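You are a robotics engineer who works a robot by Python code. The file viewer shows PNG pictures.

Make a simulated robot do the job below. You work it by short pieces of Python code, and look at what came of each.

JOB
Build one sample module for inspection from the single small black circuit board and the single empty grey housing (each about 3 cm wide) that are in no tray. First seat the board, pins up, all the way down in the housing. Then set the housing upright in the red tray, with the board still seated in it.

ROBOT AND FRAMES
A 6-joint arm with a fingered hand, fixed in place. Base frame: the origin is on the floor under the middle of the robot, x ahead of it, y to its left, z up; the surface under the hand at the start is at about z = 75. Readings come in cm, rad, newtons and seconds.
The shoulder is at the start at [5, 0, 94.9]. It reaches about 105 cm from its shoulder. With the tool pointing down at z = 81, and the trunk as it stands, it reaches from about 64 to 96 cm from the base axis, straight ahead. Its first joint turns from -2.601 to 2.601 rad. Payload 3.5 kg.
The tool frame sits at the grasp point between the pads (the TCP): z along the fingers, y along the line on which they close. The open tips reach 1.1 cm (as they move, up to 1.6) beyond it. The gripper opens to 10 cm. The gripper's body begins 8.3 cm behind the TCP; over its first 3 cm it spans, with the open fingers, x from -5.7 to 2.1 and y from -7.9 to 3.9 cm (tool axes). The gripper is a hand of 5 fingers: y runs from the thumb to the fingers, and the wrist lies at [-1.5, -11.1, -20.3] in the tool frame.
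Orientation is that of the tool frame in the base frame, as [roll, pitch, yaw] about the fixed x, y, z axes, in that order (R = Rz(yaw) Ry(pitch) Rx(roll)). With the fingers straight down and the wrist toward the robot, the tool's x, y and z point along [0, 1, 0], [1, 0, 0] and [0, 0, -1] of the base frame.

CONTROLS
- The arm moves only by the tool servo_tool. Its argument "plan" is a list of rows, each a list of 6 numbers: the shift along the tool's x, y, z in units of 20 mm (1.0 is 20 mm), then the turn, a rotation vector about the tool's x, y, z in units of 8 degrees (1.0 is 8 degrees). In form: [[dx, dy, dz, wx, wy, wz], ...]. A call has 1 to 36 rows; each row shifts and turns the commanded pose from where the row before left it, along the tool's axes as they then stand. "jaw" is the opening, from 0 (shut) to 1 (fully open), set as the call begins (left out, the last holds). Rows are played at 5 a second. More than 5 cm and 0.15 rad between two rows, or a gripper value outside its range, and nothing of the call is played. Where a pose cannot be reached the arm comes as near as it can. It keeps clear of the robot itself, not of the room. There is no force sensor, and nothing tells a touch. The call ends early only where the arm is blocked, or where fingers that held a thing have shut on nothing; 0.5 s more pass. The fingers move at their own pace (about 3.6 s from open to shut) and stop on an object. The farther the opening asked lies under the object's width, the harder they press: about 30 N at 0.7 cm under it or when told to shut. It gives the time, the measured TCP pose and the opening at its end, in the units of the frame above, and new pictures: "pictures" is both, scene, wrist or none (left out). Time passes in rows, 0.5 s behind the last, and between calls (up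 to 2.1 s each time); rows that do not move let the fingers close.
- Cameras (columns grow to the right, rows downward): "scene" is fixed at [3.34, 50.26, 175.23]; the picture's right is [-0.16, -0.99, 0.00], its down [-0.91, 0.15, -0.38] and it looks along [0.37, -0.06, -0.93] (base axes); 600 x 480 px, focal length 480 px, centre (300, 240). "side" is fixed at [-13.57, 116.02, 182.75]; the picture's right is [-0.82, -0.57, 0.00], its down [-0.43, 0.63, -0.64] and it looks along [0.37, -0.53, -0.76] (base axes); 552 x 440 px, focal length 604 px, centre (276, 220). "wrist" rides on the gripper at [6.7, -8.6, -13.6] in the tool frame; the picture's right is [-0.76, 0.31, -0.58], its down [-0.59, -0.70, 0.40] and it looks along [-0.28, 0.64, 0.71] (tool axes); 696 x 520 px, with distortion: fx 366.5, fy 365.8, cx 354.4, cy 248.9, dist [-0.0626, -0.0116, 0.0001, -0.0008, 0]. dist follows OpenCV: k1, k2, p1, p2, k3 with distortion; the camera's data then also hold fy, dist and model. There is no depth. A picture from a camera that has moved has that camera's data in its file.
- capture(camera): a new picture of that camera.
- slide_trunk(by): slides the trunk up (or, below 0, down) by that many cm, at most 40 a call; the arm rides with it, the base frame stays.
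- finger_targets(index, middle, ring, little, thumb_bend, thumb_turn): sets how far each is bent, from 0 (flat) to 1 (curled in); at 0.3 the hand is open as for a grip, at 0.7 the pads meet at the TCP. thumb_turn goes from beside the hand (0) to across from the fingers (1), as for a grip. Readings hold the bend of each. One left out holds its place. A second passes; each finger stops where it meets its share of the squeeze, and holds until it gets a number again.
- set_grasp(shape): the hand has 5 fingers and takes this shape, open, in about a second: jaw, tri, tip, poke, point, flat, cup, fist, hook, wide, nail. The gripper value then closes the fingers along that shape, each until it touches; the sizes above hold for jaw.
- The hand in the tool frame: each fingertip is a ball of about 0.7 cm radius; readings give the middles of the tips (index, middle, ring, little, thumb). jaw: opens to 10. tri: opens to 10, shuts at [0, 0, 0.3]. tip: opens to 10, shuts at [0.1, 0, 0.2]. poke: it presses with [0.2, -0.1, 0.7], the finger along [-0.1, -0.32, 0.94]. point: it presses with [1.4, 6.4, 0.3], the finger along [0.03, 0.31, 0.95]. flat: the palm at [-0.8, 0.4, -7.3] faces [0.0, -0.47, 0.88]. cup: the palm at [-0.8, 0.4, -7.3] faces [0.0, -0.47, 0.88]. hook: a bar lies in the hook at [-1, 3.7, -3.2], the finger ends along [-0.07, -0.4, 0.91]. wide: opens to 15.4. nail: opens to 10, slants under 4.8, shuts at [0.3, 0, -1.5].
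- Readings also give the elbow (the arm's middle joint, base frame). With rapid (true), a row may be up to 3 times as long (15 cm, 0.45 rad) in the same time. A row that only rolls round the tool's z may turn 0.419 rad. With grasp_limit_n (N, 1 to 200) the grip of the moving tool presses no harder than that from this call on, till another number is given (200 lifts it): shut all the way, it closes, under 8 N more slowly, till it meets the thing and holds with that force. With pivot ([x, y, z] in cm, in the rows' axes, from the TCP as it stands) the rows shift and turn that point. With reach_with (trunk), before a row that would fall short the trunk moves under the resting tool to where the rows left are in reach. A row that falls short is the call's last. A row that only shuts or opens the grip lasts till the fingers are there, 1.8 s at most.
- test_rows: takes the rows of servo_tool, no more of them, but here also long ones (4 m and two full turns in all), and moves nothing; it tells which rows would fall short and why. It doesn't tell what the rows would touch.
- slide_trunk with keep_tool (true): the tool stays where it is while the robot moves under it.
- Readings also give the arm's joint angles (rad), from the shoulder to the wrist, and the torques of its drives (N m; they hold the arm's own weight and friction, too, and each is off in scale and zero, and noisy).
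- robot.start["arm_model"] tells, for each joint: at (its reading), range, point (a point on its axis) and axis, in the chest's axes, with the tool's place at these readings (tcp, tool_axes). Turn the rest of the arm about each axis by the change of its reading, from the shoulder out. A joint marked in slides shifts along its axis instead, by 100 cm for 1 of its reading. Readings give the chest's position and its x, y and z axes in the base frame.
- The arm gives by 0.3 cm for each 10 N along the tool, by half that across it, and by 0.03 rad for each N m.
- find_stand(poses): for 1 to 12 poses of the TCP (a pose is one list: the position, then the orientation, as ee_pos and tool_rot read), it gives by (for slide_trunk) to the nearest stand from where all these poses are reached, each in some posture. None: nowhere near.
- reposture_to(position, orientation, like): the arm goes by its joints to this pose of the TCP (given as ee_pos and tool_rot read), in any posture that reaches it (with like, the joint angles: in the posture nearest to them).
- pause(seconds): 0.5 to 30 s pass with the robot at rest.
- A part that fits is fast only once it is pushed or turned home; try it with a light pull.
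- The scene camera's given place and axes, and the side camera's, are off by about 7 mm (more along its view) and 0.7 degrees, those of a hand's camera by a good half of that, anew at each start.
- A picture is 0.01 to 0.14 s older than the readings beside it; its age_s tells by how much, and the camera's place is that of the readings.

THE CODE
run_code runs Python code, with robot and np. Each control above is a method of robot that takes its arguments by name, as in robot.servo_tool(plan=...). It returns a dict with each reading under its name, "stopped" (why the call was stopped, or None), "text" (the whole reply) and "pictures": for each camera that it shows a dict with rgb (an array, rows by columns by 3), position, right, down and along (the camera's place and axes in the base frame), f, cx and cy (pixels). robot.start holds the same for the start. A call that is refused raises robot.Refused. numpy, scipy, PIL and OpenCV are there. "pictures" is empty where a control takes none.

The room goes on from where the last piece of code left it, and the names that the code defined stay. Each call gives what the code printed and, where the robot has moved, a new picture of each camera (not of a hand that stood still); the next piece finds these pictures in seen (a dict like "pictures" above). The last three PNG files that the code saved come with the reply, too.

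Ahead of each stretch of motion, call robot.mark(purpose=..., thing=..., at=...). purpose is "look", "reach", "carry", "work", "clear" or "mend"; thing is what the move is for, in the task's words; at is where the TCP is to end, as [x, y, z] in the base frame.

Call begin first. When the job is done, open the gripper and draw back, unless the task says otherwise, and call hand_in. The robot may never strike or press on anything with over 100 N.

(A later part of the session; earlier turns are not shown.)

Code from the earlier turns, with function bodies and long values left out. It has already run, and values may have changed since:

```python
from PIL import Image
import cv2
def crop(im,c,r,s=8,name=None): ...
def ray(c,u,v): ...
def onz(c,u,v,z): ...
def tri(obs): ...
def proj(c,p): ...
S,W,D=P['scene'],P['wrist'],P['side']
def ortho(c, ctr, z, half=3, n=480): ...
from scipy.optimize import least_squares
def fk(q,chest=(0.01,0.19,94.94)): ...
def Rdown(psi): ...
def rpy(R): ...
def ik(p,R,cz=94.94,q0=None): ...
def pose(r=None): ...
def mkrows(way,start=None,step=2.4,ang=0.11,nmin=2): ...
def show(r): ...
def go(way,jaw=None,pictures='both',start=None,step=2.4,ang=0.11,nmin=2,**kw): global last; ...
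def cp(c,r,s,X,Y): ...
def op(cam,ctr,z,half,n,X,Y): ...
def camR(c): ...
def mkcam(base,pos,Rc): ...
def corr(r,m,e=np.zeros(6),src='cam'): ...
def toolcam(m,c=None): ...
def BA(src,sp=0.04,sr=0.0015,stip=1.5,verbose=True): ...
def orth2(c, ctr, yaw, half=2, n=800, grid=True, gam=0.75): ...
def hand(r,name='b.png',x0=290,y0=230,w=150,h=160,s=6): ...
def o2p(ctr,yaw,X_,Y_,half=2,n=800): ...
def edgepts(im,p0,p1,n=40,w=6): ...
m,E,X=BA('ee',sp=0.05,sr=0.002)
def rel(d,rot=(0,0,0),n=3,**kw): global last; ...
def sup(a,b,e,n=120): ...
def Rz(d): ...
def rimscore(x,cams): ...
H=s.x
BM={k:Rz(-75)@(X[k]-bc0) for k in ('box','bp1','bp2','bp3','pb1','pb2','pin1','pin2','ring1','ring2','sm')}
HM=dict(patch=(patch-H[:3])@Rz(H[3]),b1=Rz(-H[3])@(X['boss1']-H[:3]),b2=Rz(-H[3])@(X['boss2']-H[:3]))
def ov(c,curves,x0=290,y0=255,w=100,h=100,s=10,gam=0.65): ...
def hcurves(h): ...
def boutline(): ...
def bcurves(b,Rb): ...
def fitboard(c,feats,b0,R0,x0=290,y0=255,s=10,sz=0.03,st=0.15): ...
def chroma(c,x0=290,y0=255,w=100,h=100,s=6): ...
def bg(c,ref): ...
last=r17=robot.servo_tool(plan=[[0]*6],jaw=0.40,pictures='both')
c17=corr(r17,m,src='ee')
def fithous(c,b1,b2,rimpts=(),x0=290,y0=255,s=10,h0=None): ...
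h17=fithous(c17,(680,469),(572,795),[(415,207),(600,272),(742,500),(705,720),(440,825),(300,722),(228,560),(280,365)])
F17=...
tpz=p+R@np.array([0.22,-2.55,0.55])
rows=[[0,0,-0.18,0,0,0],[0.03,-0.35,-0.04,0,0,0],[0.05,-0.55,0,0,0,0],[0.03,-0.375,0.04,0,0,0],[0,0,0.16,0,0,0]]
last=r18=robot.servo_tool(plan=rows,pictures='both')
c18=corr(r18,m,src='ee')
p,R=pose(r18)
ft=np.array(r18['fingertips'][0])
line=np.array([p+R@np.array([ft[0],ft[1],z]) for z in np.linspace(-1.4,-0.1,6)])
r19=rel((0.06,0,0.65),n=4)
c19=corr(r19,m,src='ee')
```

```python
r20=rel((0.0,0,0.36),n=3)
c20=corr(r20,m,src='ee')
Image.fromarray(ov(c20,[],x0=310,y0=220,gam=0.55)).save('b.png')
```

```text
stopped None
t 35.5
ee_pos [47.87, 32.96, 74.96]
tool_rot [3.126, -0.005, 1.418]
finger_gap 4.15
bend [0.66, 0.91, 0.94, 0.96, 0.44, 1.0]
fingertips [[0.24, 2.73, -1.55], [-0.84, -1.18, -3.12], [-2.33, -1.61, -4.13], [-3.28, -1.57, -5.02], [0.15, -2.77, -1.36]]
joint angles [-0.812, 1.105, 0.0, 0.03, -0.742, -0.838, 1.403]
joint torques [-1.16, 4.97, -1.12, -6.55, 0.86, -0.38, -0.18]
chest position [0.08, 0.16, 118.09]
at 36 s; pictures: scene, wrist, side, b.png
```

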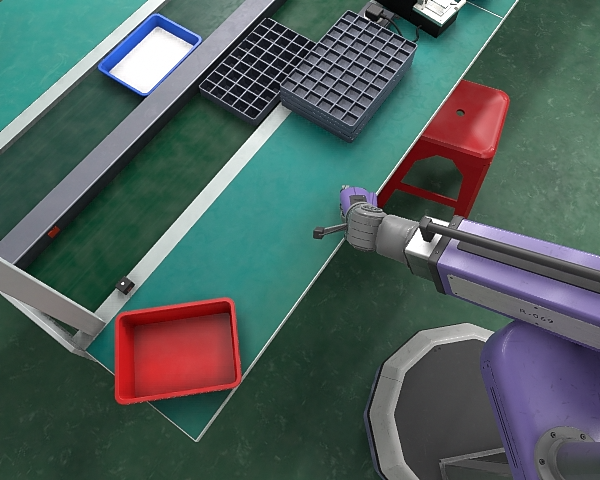

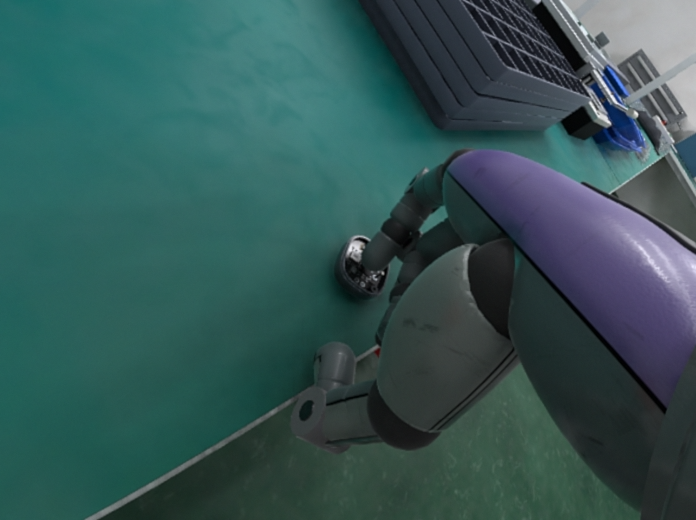

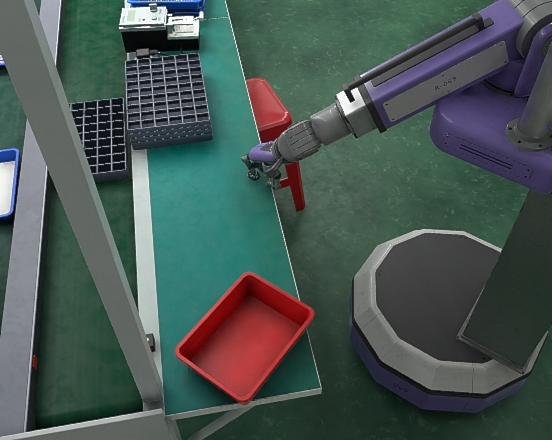

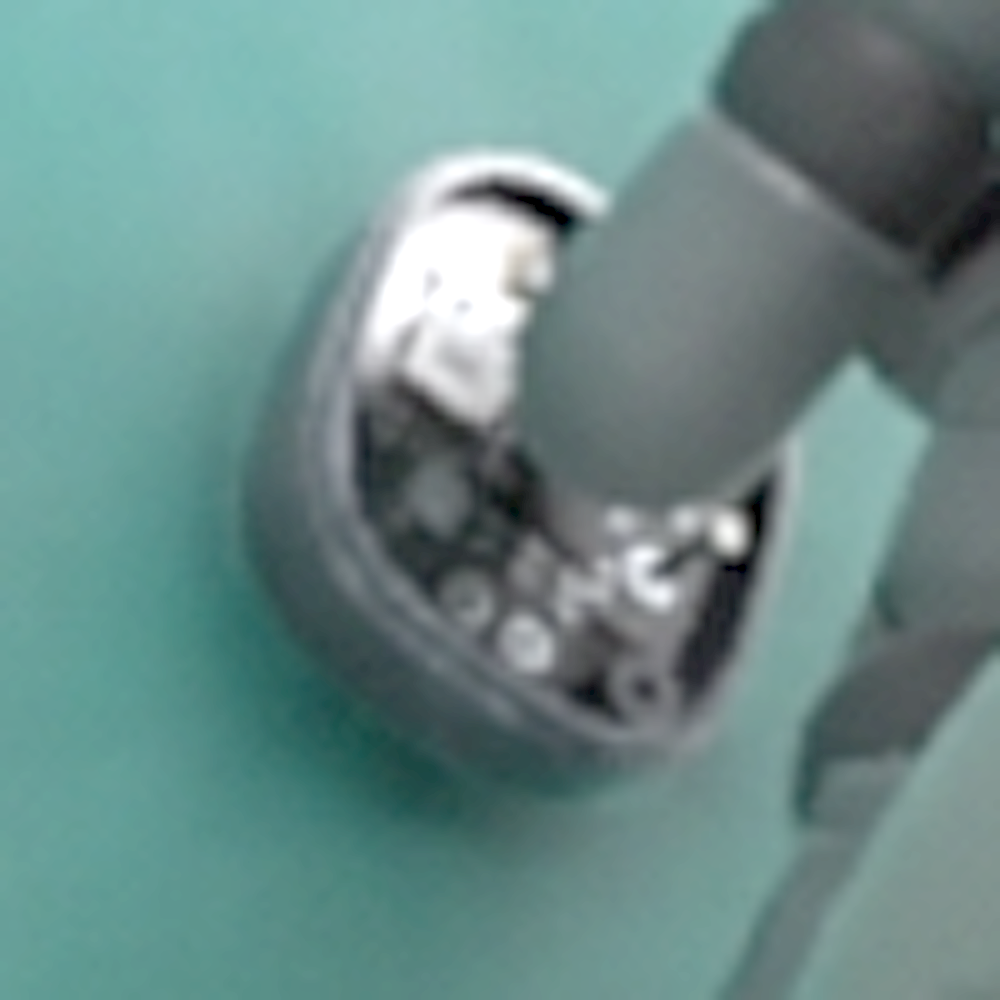

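```python
def U(q,x0,y0,s=10): return (x0+(q[0]+.5)/s-.5,y0+(q[1]+.5)/s-.5)
def anchored(c,uvb,B):
    q=onz(c,*uvb,B[2]);d=dict(c);d['position']=c['position']+(B-q);return d
B=h17[:3]+Rz(h17[3])@HM['b2']
V=[(c17,290,255,dict(b=(572,795),ring1=(443,747),ring2=(380,701),pin2=(663,622),pb2=(590,657),box=(371,435))),
   (c18,310,220,dict(b=(587,707),ring1=(472,661),ring2=(416,619),pin2=(672,553),pb2=(599,592),box=(407,380))),
   (c19,310,220,dict(b=(630,697),ring1=(514,651),ring2=(456,610),pin2=(714,543),pb2=(640,583),box=(447,368))),
   (c20,310,220,dict(b=(644,689),ring1=(526,643),ring2=(468,602),pin2=(728,535),pb2=(653,575),box=(460,360)))]
A=[anchored(c,U(f['b'],x0,y0),B) for c,x0,y0,f in V]
for k in ('ring1','ring2','pin2','pb2','box'):
    q,e=tri([(a,*U(f[k],x0,y0)) for a,(c,x0,y0,f) in zip(A,V)]);print(k,Rz(-h17[3])@(q-h17[:3])-BM[k],e)
# tray geometry
Image.fromarray(cv2.resize(S['rgb'][280:420,100:260],None,fx=6,fy=6,interpolation=cv2.INTER_CUBIC)).save('a.png')
Image.fromarray(cv2.resize(D['rgb'][260:415,165:325],None,fx=6,fy=6,interpolation=cv2.INTER_CUBIC)).save('b.png')
print('offs',np.array([50.37,32.617,75.8])-onz(S,345.5,207,75.8),np.array([50.37,32.617,75.8])-onz(D,253.6,175,75.8))
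print([onz(S,*s,81) for s in [(115,313),(234,297),(241,386),(116,405)]])
print([onz(D,*s,81) for s in [(175,351),(247,270),(316,313),(245,404)]])
```

```text
ring1 [ 0.095  0.05  -0.3  ] [0.0, 0.0, 0.01, 0.0]
ring2 [ 0.167  0.003 -0.38 ] [0.01, 0.01, 0.01, 0.01]
pin2 [ 0.101  0.019 -0.33 ] [0.01, 0.01, 0.01, 0.01]
pb2 [ 0.063  0.047 -0.264] [0.0, 0.01, 0.01, 0.0]
box [ 0.042  0.057 -0.213] [0.01, 0.01, 0.01, 0.01]
offs [0.752 0.687 0.   ] [-0.107 -0.412  0.   ]
[array([31.755, 82.916, 81.   ]), array([31.114, 59.138, 81.   ]), array([13.713, 59.801, 81.   ]), array([14.169, 83.107, 81.   ])]
[array([32.52 , 82.379, 81.   ]), array([32.438, 59.916, 81.   ]), array([15.289, 60.524, 81.   ]), array([15.682, 83.23 , 81.   ])]
at 36 s; pictures: a.png, b.png
```

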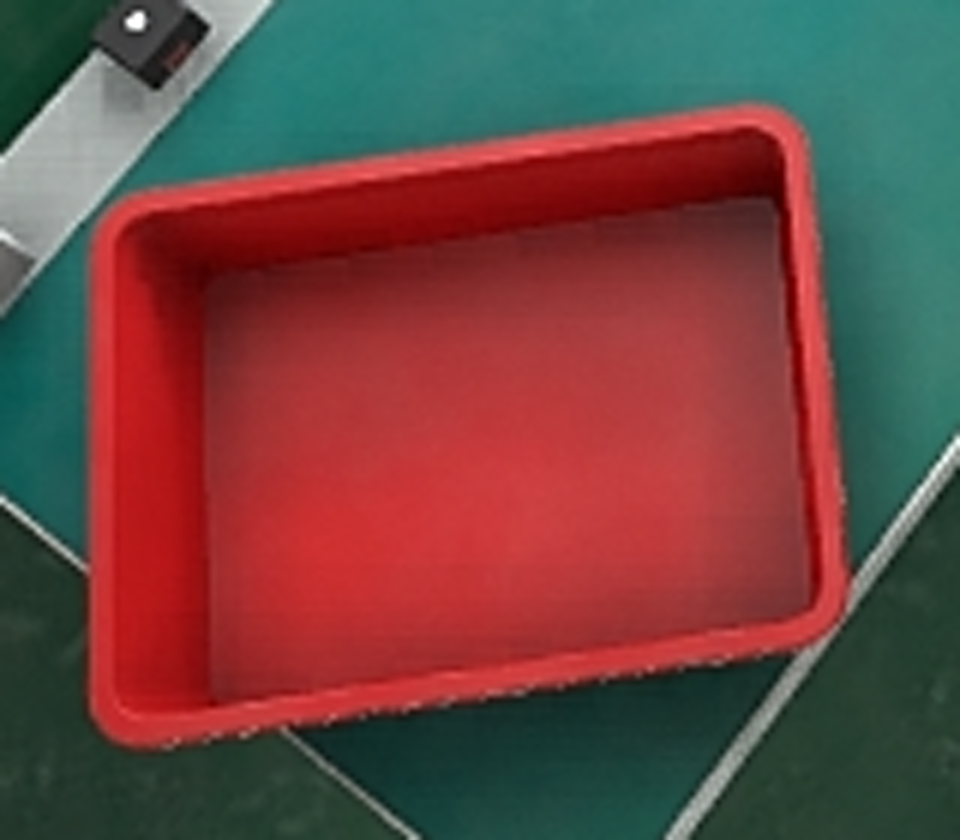

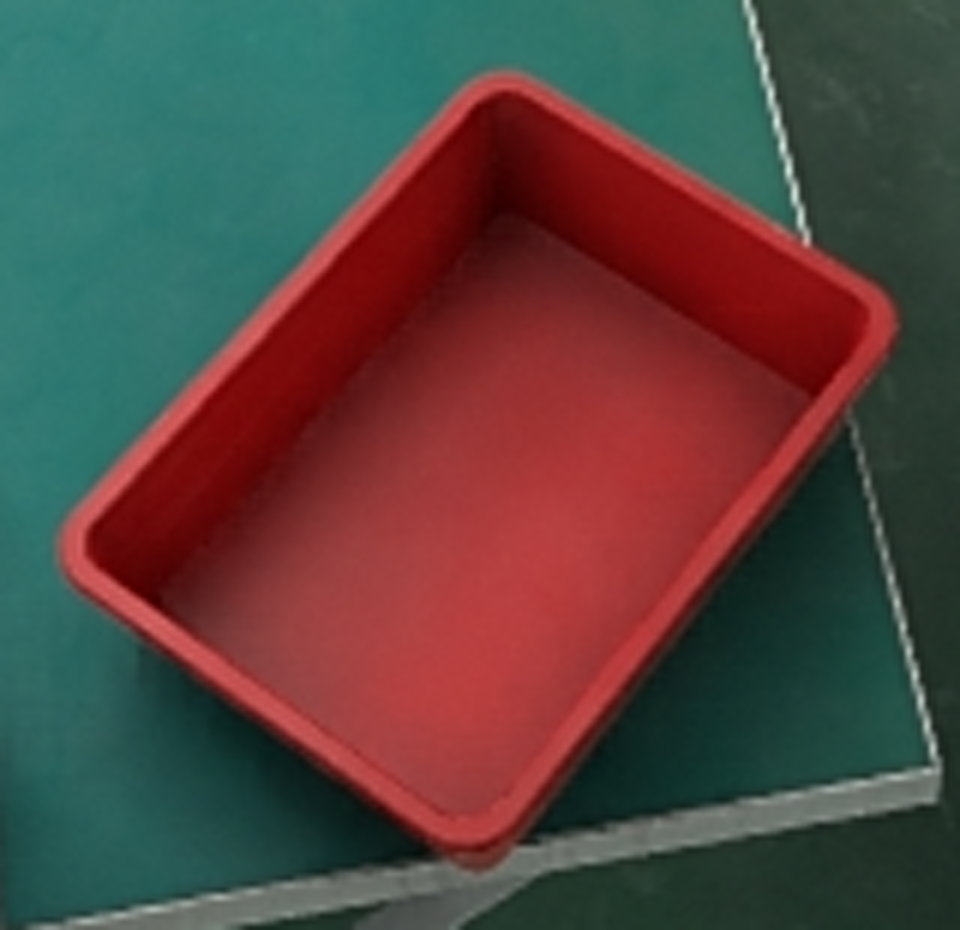

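```python
robot.mark(purpose='reach',thing='grey housing',at=[50.5,32.4,74.45])
rows=[[0,0,-0.25,0,0,0],[0,0,-0.3,0,0,0],[0,0.05,-0.15,0,0,0],[-0.02,0.4,-0.02,0,0,-0.08],[-0.04,0.52,0,0,0,-0.09],[-0.02,0.35,0.04,0,0,-0.08],[0,0,0.25,0,0,0],[0,0,0.25,0,0,0],[0,0,0.1,0,0,0]]
last=r21=robot.servo_tool(plan=rows,pictures='both');show(r21)
c21=corr(r21,m,src='ee');p,R=pose(r21)
Image.fromarray(ov(c21,hcurves(h17)[:1]+hcurves(h17)[2:],x0=300,y0=250,gam=0.55)).save('b.png')
print(R.T@(h17[:3]-p))
```

```text
stopped None
t 37.7
ee_pos [50.4, 32.37, 74.67]
tool_rot [-3.138, 0.001, 1.45]
finger_gap 4.04
bend [0.64, 0.91, 0.94, 0.96, 0.44, 1.0]
fingertips [[0.27, 2.68, -1.39], [-0.84, -1.18, -3.12], [-2.33, -1.61, -4.13], [-3.28, -1.57, -5.02], [0.15, -2.77, -1.36]]
joint angles [-0.754, 1.115, 0.0, 0.044, -0.696, -0.799, 1.293]
joint torques [-0.36, 13.84, -1.09, -11.64, -0.69, 0.19, 0.01]
chest position [0.11, 0.18, 118.11]
[ 0.309  0.047 -1.23 ]
at 38 s; pictures: scene, wrist, side, b.png
```

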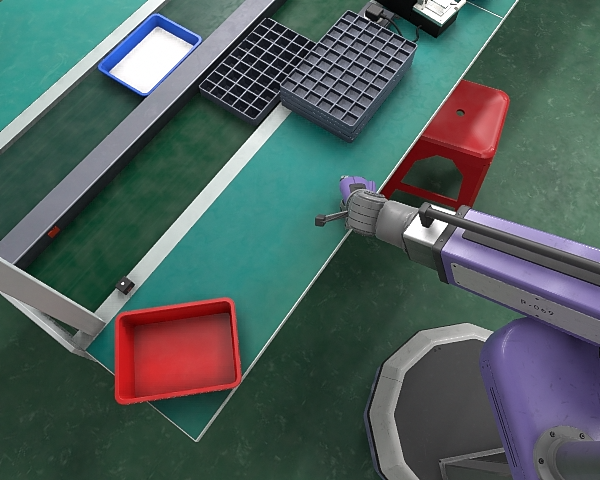

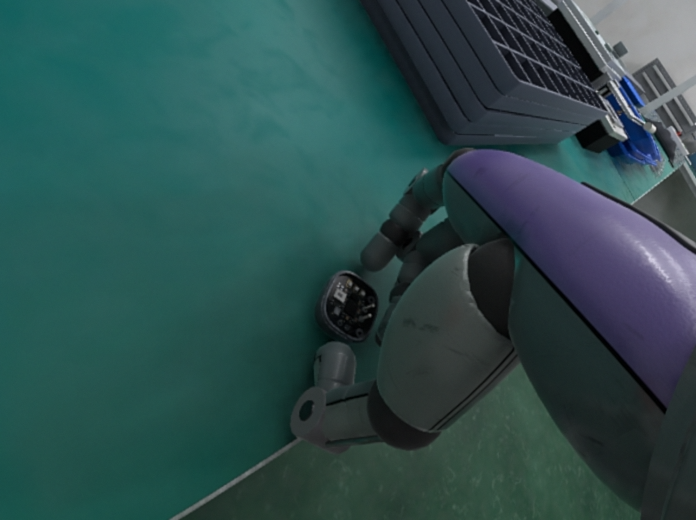

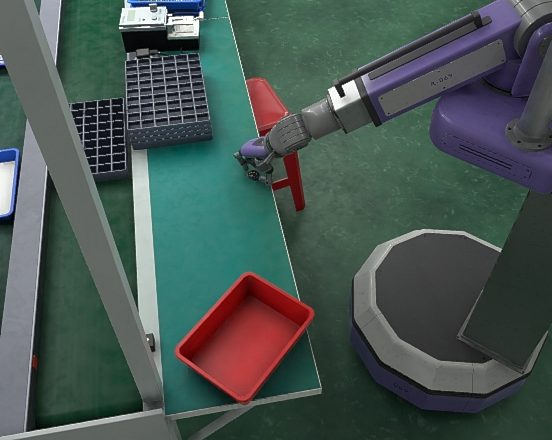

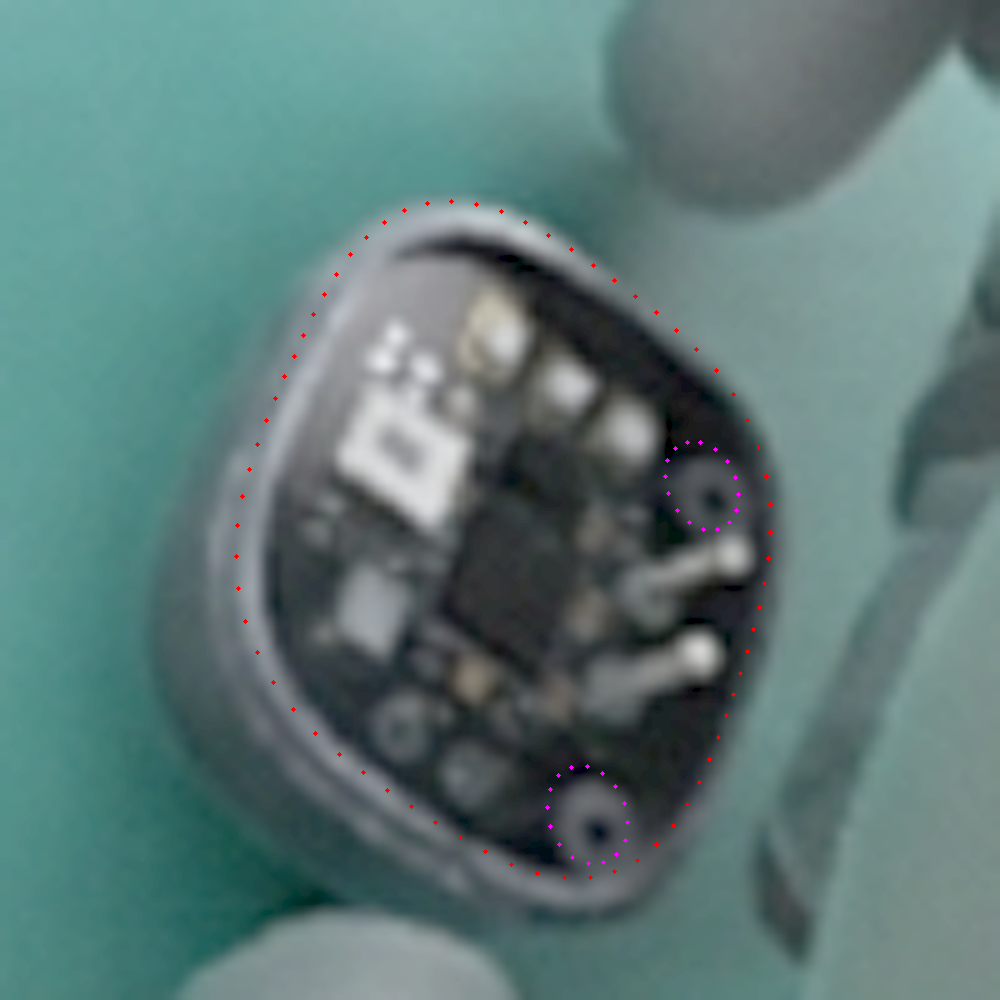

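```python
r22=rel((0,0.03,0.22),n=1)
last=r23=robot.servo_tool(plan=[[0]*6],jaw=0,grasp_limit_n=4,pictures='both');show(r23)
robot.mark(purpose='carry',thing='grey housing with the board',at=[22.8,71.2,74.7])
last=r24=robot.servo_tool(plan=[[0,0,-0.2,0,0,0],[0,0,-0.35,0,0,0],[0,0,-0.4,0,0,0]],pictures='both');show(r24)
Image.fromarray(np.hstack([ov(r['pictures']['wrist'],[],x0=300,y0=250,s=6,gam=0.55) for r in (r22,r23,r24)])).save('b.png')
```

```text
stopped None
t 38.4
ee_pos [50.51, 32.4, 74.51]
tool_rot [-3.14, 0.001, 1.45]
finger_gap 4.06
bend [0.65, 0.91, 0.94, 0.96, 0.44, 1.0]
fingertips [[0.27, 2.68, -1.39], [-0.84, -1.18, -3.12], [-2.33, -1.61, -4.13], [-3.28, -1.57, -5.02], [0.15, -2.77, -1.36]]
joint angles [-0.754, 1.112, 0.0, 0.044, -0.7, -0.796, 1.297]
joint torques [-0.86, 13.19, -1.08, -10.96, -0.52, 0.1, 0.02]
chest position [0.11, 0.17, 118.11]
stopped None
t 40.0
ee_pos [50.55, 32.63, 74.48]
tool_rot [-3.14, 0.001, 1.45]
finger_gap 2.58
bend [0.71, 0.96, 0.97, 1.0, 0.47, 1.0]
fingertips [[0.32, 1.92, -1.42], [-0.8, -1.53, -3.88], [-2.28, -1.81, -4.7], [-3.17, -1.66, -5.61], [0.25, -2.15, -1.48]]
joint angles [-0.754, 1.112, 0.0, 0.045, -0.7, -0.796, 1.299]
joint torques [-0.16, 13.5, -1.11, -11.86, -0.45, -0.01, -0.06]
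chest position [0.1, 0.18, 118.11]
stopped None
t 41.1
ee_pos [50.42, 32.42, 76.27]
tool_rot [-3.138, 0.001, 1.45]
finger_gap 2.57
bend [0.71, 0.98, 0.99, 1.0, 0.47, 1.0]
fingertips [[0.19, 2.02, -1.36], [-0.87, -1.45, -4.32], [-2.27, -1.95, -5.01], [-3.2, -1.67, -5.82], [0.14, -2.06, -1.57]]
joint angles [-0.752, 1.145, 0.0, 0.037, -0.679, -0.822, 1.267]
joint torques [-0.01, 14.93, -1.09, -11.14, -0.62, 0.13, -0.05]
chest position [0.11, 0.18, 118.11]
at 41 s; pictures: scene, wrist, side, b.png
```

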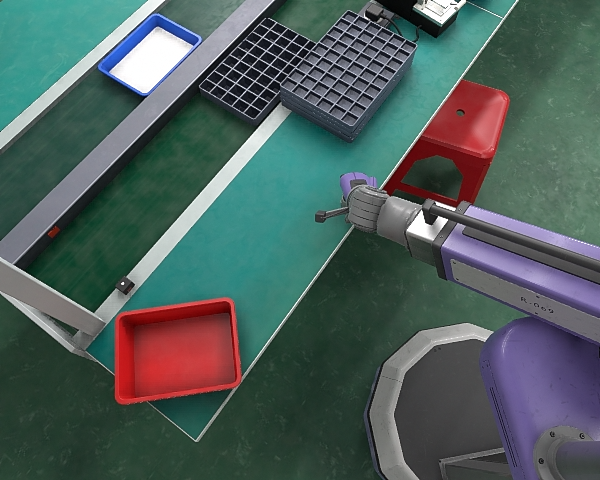

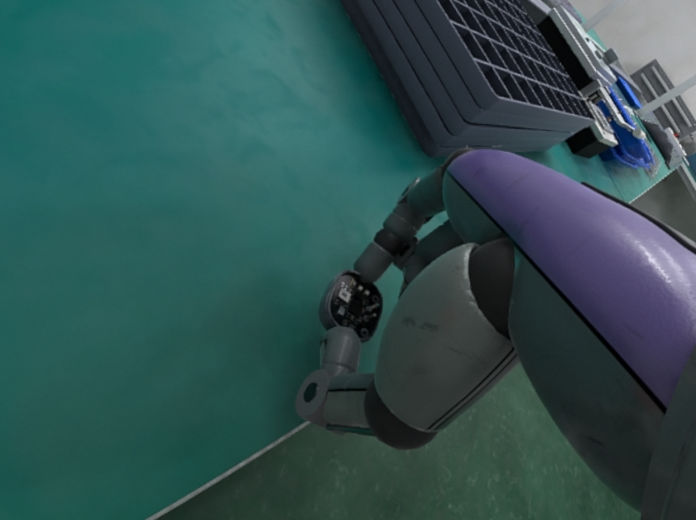

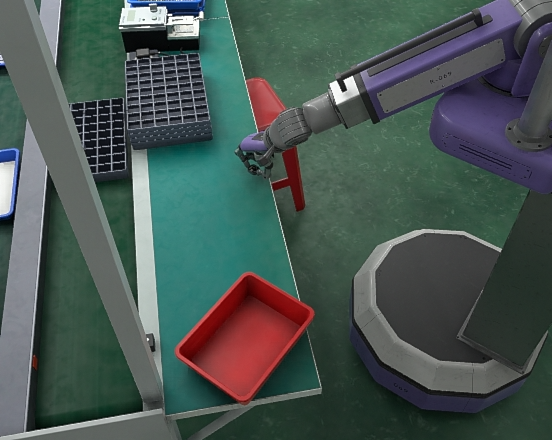

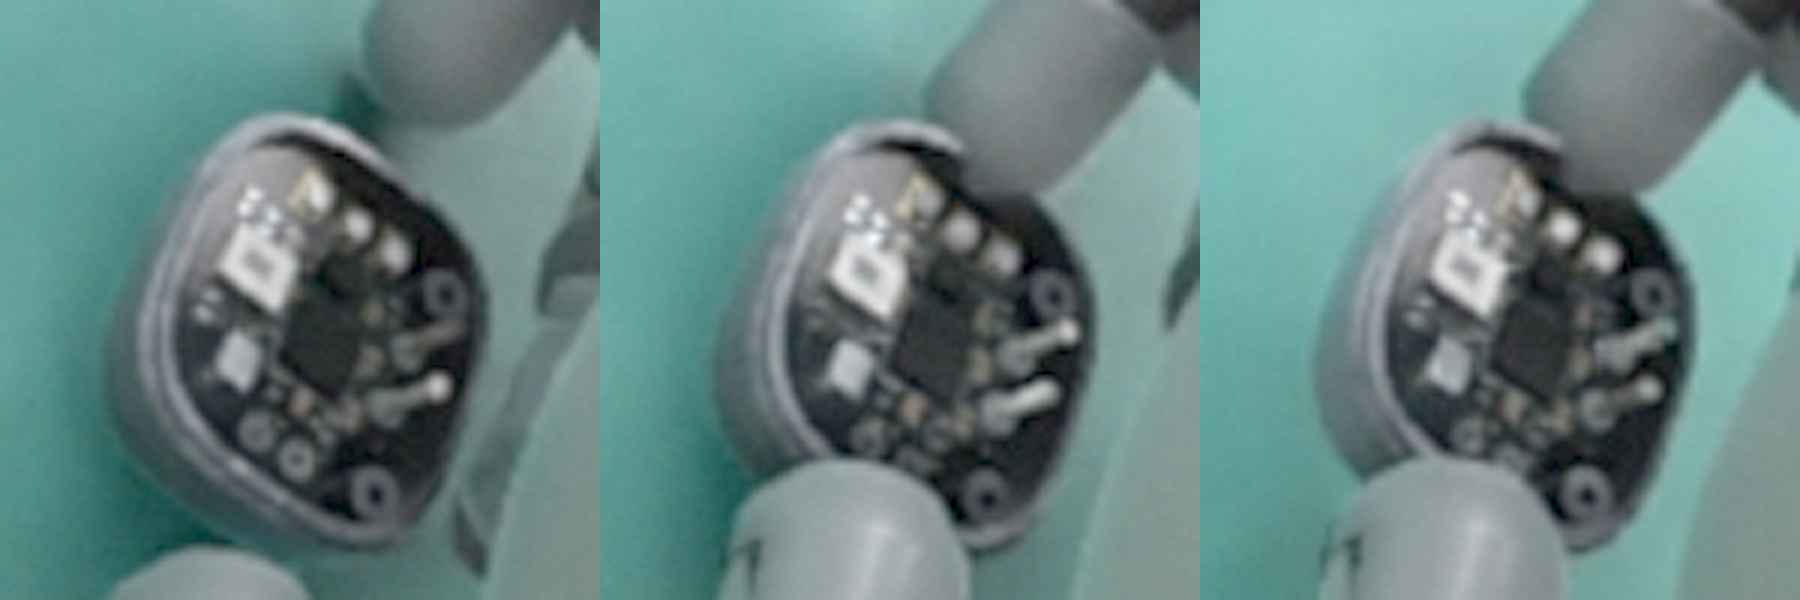

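```python
way=[((45.5,41,79),Rdown(13)),((37.5,52,84.3),Rdown(42)),((25.5,67.5,84.3),Rdown(76)),((22.8,71.2,80),Rdown(80))]
rows=mkrows(way,step=2.0,ang=0.09);print(len(rows))
t=robot.test_rows(plan=rows)['text'];print(t)
if t.startswith('every'):
    r25=go(way,step=2.0,ang=0.09)
    Image.fromarray(np.hstack([ov(r['pictures']['wrist'],[],x0=300,y0=250,s=7,gam=0.55) for r in (r24,r25)])).save('b.png')
```

```text
32
every row is in reach
fingertips at the last pose, as now bent (base frame): [[22.9, 73.2, 81.4], [23.3, 69.5, 84.4], [24.7, 68.9, 85.0], [25.6, 68.9, 85.8], [22.2, 69.1, 81.5]]
stopped None
t 47.8
ee_pos [22.75, 71.15, 80.14]
tool_rot [-3.137, 0.006, 2.968]
finger_gap 2.57
bend [0.71, 0.98, 0.99, 1.0, 0.47, 1.0]
fingertips [[0.19, 2.02, -1.36], [-0.87, -1.45, -4.32], [-2.27, -1.95, -5.01], [-3.2, -1.67, -5.82], [0.14, -2.06, -1.57]]
joint angles [-1.292, 1.295, 0.0, 0.166, 0.096, -0.654, -0.164]
joint torques [-0.29, 18.71, -1.06, -7.61, 0.12, 0.78, 0.01]
chest position [-0.04, 0.26, 118.07]
at 48 s; pictures: scene, wrist, side, b.png
```

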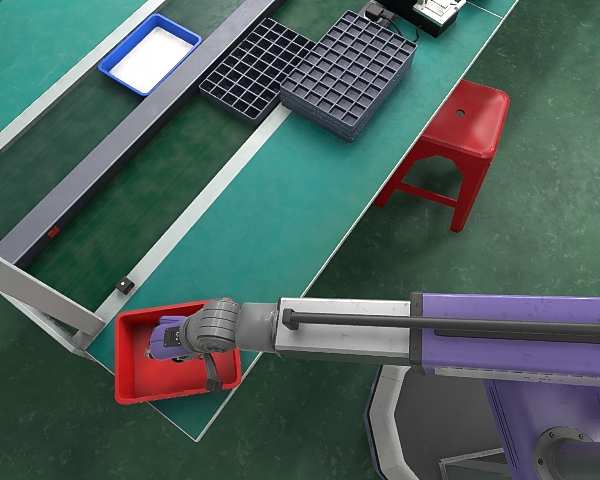

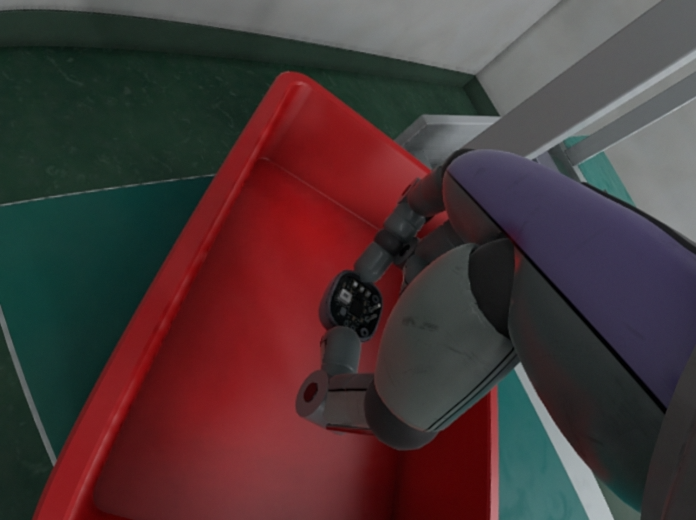

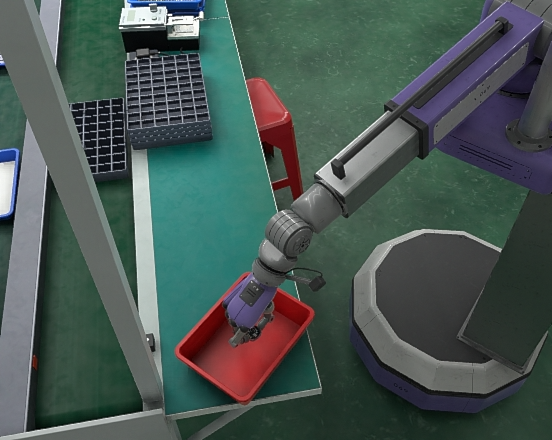

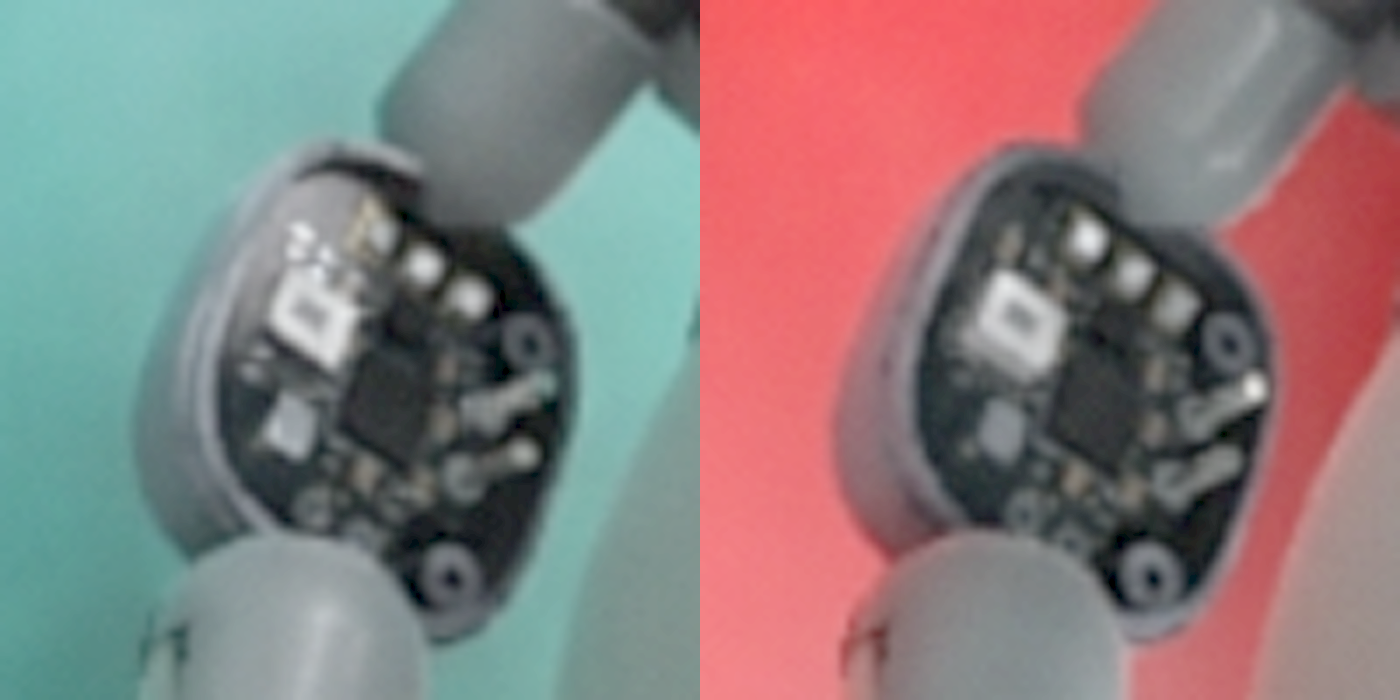

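```python
r26=go([((22.75,71.15,75.25),Rdown(80))],step=1.1)
c25=corr(r25,m,src='ee');c26=corr(r26,m,src='ee')
q=onz(c25,263,157,75.2);print(q,proj(c26,q))
def en(c,uv): 
    a=crop(c['rgb'],uv,40,8);return np.clip((a/255.)**0.6*330,0,255).astype(np.uint8)
uv26=proj(c26,q)[0].astype(int)
Image.fromarray(np.hstack([en(c25,(263,157)),en(c26,uv26)])).save('a.png');print(uv26)
```

```text
stopped None
t 49.4
ee_pos [22.84, 71.15, 75.07]
tool_rot [3.136, -0.002, 2.966]
finger_gap 2.54
bend [0.71, 0.98, 1.0, 1.0, 0.47, 1.0]
fingertips [[0.38, 2.0, -1.36], [-0.87, -1.45, -4.32], [-2.29, -1.89, -5.08], [-3.2, -1.67, -5.82], [0.14, -2.06, -1.57]]
joint angles [-1.288, 1.223, 0.0, 0.18, 0.126, -0.576, -0.19]
joint torques [-0.16, 18.56, -1.09, -9.24, 0.07, 0.78, 0.0]
chest position [-0.04, 0.26, 118.07]
[17.25  81.825 75.2  ] [[296.337 106.994]]
[296 106]
at 49 s; pictures: scene, wrist, side, a.png
```

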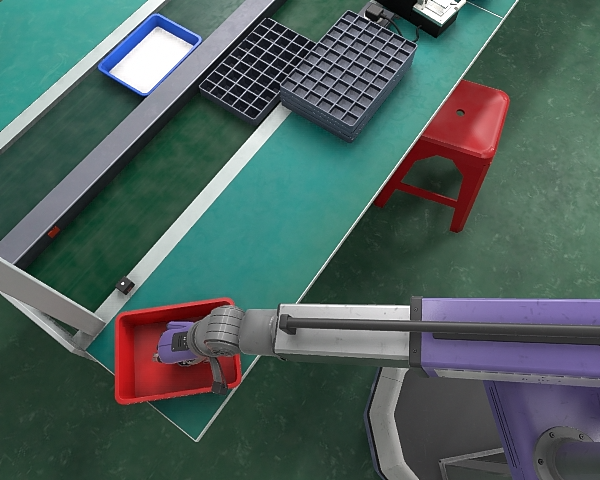

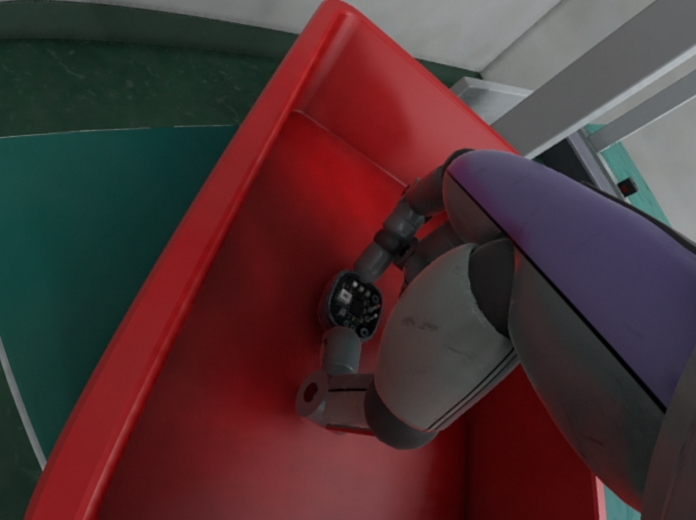

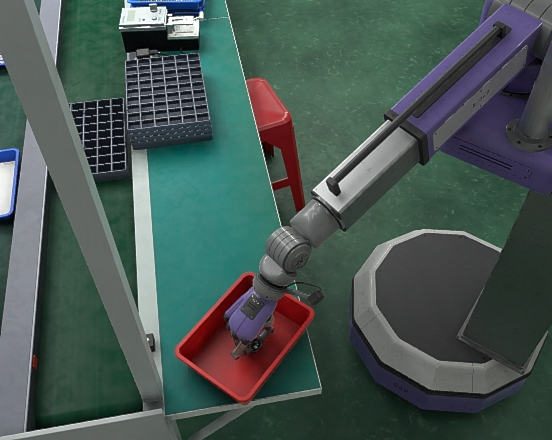

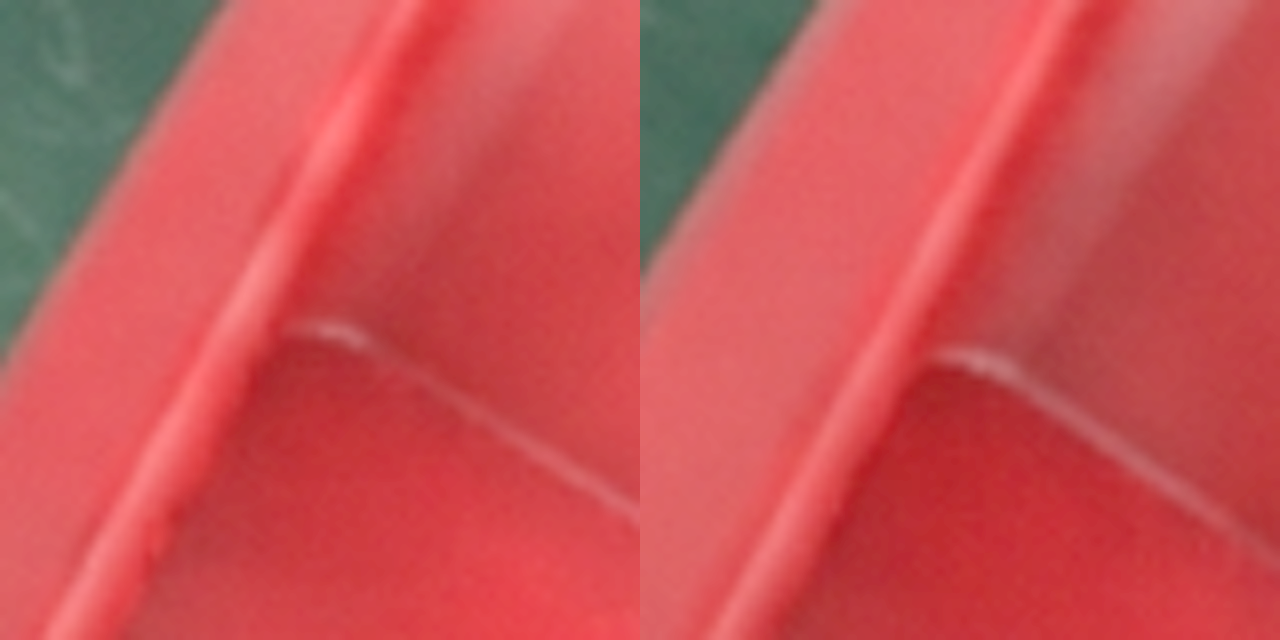

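```python
r27=rel((0,0,0.52),n=3)
if r27['joint torques'][1]>17.4: r27=rel((0,0,0.17),n=1)
Image.fromarray(np.hstack([ov(r['pictures']['wrist'],[],x0=300,y0=250,s=7,gam=0.55) for r in (r26,r27)])).save('b.png')
```

```text
stopped None
t 50.3
ee_pos [22.74, 71.08, 74.8]
tool_rot [3.136, -0.002, 2.966]
finger_gap 2.57
bend [0.72, 0.98, 1.0, 1.0, 0.47, 1.0]
fingertips [[0.31, 1.91, -1.37], [-0.87, -1.45, -4.32], [-2.29, -1.89, -5.08], [-3.2, -1.67, -5.82], [0.14, -2.06, -1.57]]
joint angles [-1.288, 1.216, 0.0, 0.183, 0.126, -0.569, -0.19]
joint torques [-0.25, 16.17, -1.03, -8.88, 0.13, 0.34, -0.09]
chest position [-0.04, 0.24, 118.07]
at 50 s; pictures: scene, wrist, side, b.png
```

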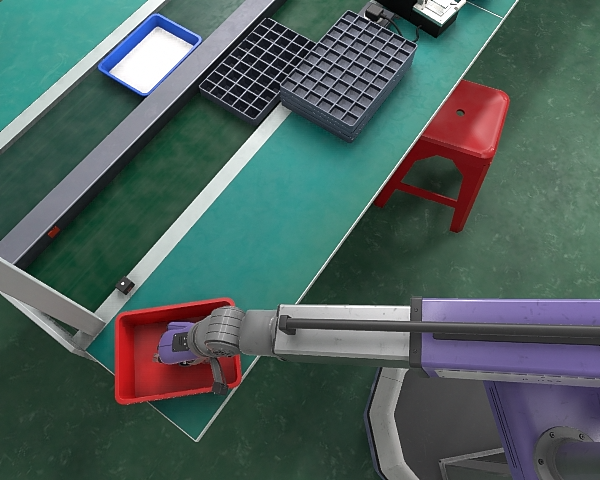

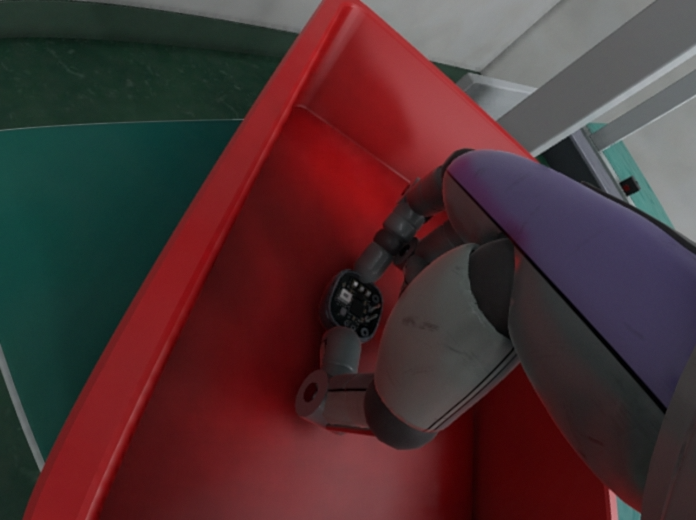

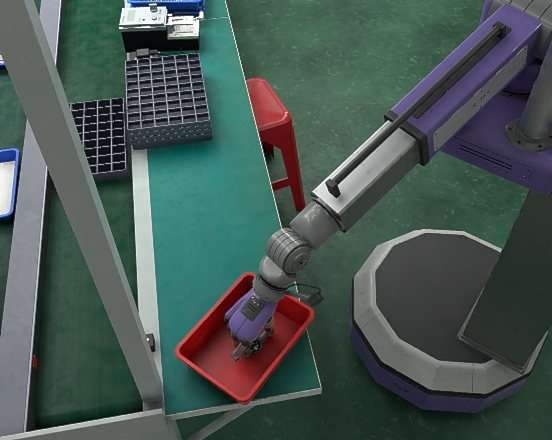

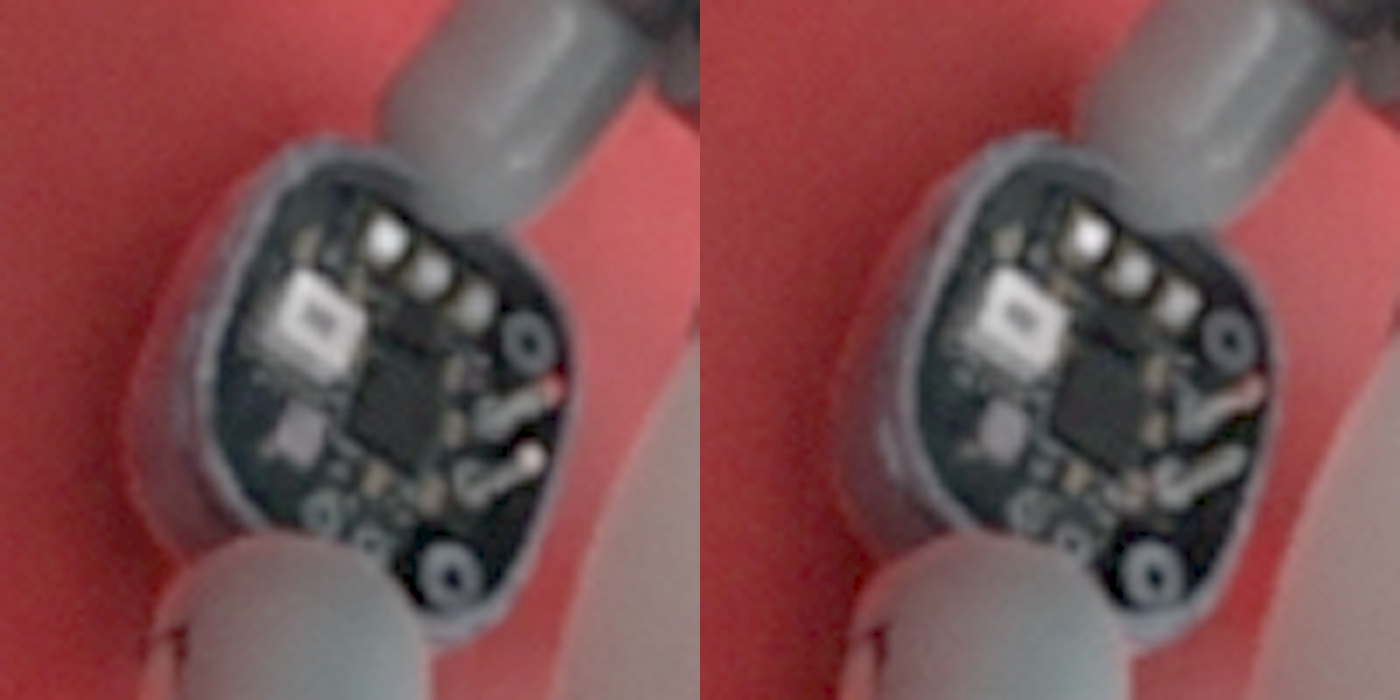

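```python
robot.mark(purpose='clear',thing='grey housing with the board',at=[22.75,71.1,90])
last=r28=robot.servo_tool(plan=[[0]*6],jaw=0.42,pictures='both');show(r28)
if r28['finger_gap']>3.8:
    r29=go([((22.75,71.1,90),Rdown(80))],step=2.0)
    c29=corr(r29,m,src='ee')
    Image.fromarray(ov(r28['pictures']['wrist'],[],x0=300,y0=250,gam=0.55)).save('a.png')
    Image.fromarray(orth2(c29,(22.55,71.1,76.25),80)).save('b.png')
```

```text
stopped None
t 51.9
ee_pos [22.83, 71.16, 74.72]
tool_rot [3.138, -0.001, 2.966]
finger_gap 4.46
bend [0.63, 0.92, 0.94, 0.97, 0.42, 1.0]
fingertips [[0.06, 2.89, -1.45], [-0.83, -1.19, -3.35], [-2.27, -1.64, -4.14], [-3.38, -1.6, -4.96], [0.1, -3.05, -1.25]]
joint angles [-1.288, 1.218, 0.0, 0.183, 0.124, -0.574, -0.187]
joint torques [0.25, 14.97, -1.18, -8.7, -0.22, -0.07, -0.08]
chest position [-0.06, 0.23, 118.07]
stopped None
t 54.4
ee_pos [22.78, 71.08, 89.77]
tool_rot [3.134, -0.002, 2.967]
finger_gap 4.18
bend [0.63, 0.91, 0.94, 0.96, 0.43, 1.0]
fingertips [[0.09, 2.85, -1.46], [-0.81, -1.26, -3.19], [-2.27, -1.64, -4.14], [-3.32, -1.59, -4.99], [0.14, -2.84, -1.39]]
joint angles [-1.288, 1.445, 0.0, 0.145, 0.094, -0.796, -0.15]
joint torques [-0.61, 18.42, -1.07, -3.8, 0.0, 0.76, 0.01]
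chest position [-0.04, 0.26, 118.07]
at 54 s; pictures: scene, wrist, side, a.png, b.png
```

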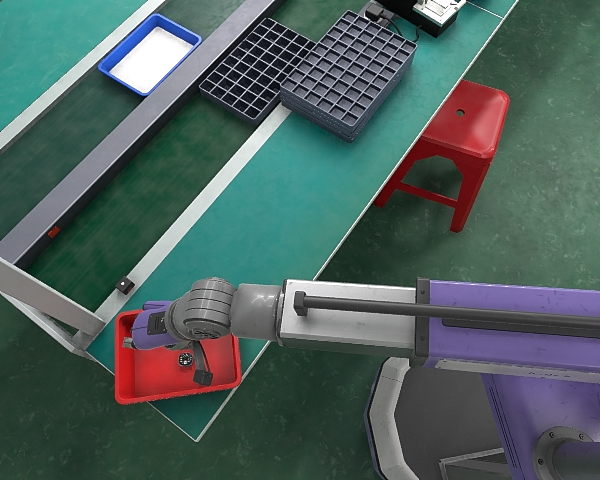

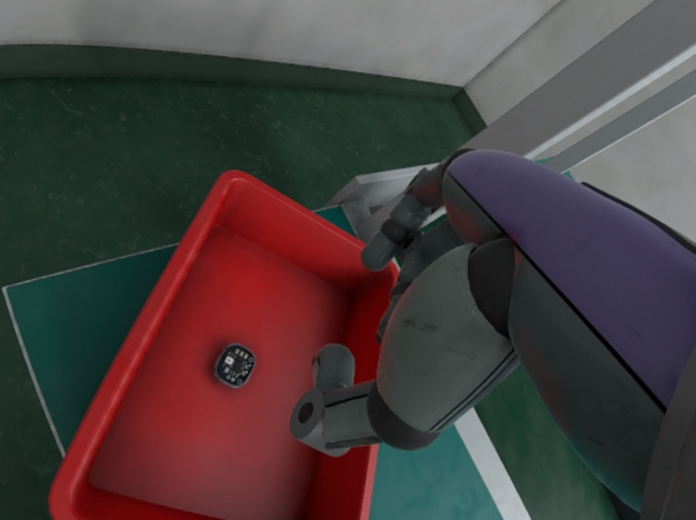

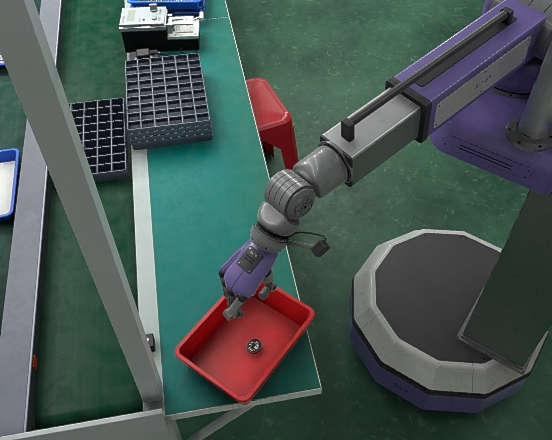

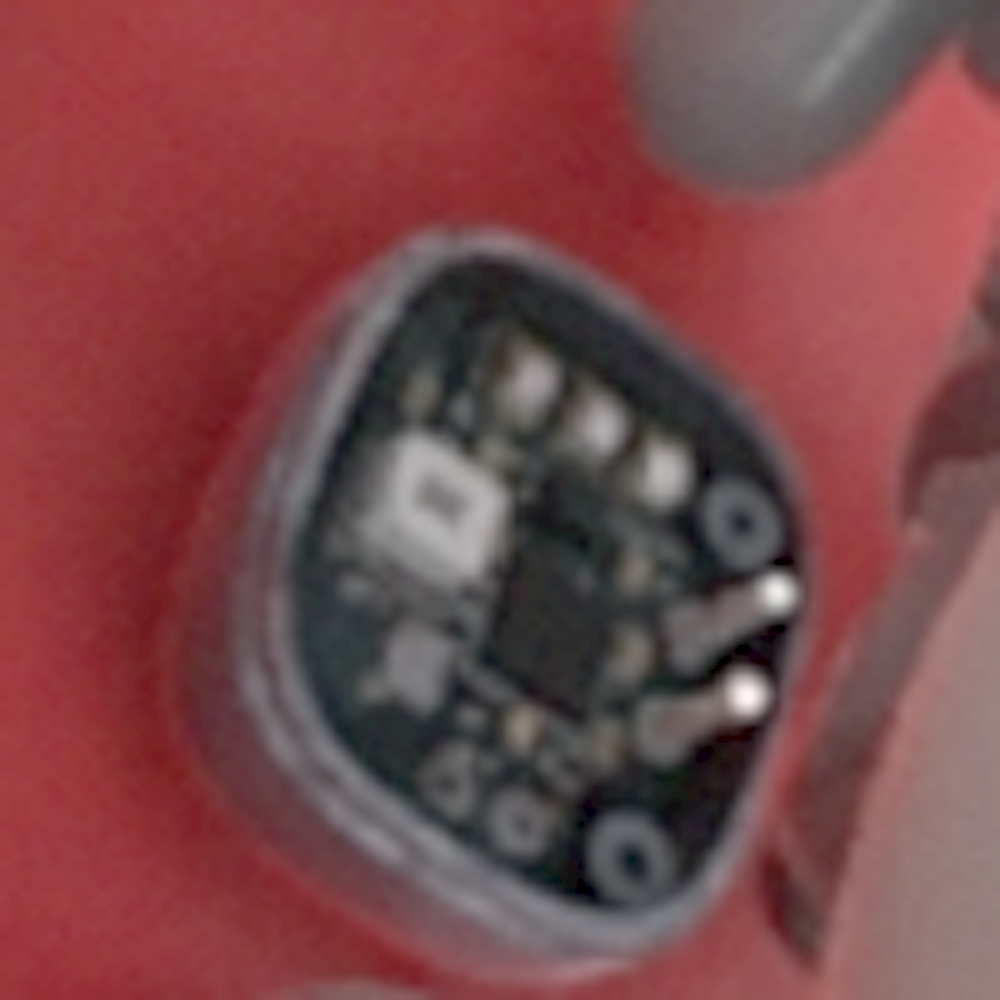

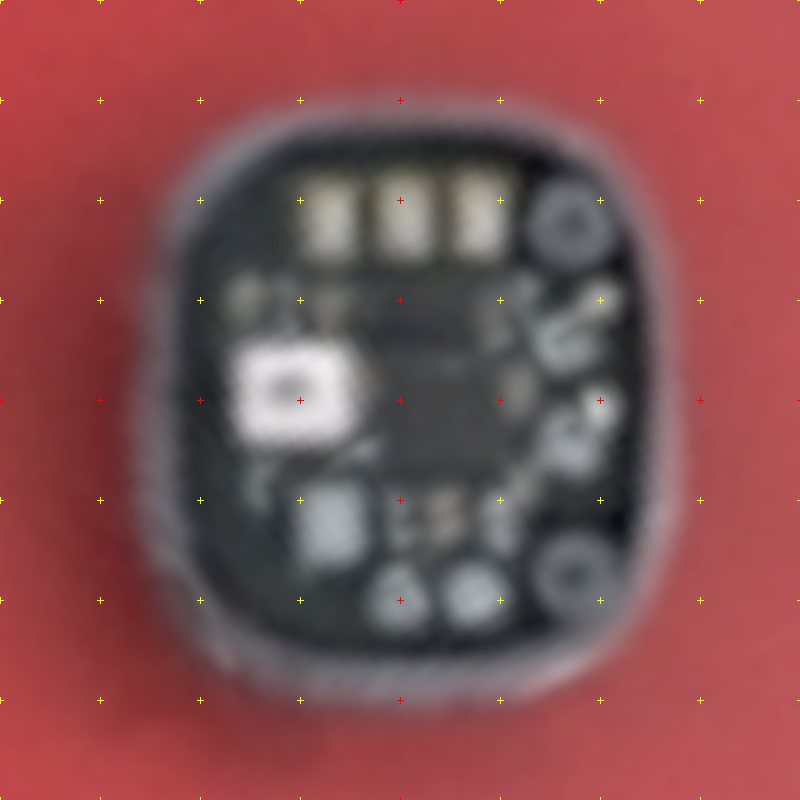

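```python
c28=corr(r28,m,src='ee')
f28=dict(b1=(741,521),b2=(631,859),ring1=(519,822),ring2=(452,775),pin1=(777,593),pin2=(747,695),box=(441,501),sm=(418,667))
f29=dict(b1=(573,223),b2=(576,575),ring1=(474,595),ring2=(399,598),pin1=(599,298),pin2=(601,406),box=(291,390),sm=(332,526))
Z={k:tri([(c28,*U(f28[k],300,250)),(c29,*proj(c29,o2p((22.55,71.1,76.25),80,*f29[k]))[0])])[0] for k in f28}
zb=(Z['b1'][2]+Z['b2'][2])/2;print('boss z',Z['b1'][2],Z['b2'][2])
for k in Z:
    if k in BM: print(k,'board top over housing floor',round(Z[k][2]-BM[k][2]-(zb-0.43),2))
Image.fromarray(np.hstack([cv2.absdiff(seen['scene']['rgb'],S['rgb'])[:440],cv2.absdiff(seen['side']['rgb'],D['rgb'])])).save('a.png')
```

```text
boss z 75.84725837718356 75.86153645667669
ring1 board top over housing floor 0.26
ring2 board top over housing floor 0.32
pin1 board top over housing floor 0.31
pin2 board top over housing floor 0.28
box board top over housing floor 0.21
sm board top over housing floor 0.24
at 54 s; pictures: a.png
```

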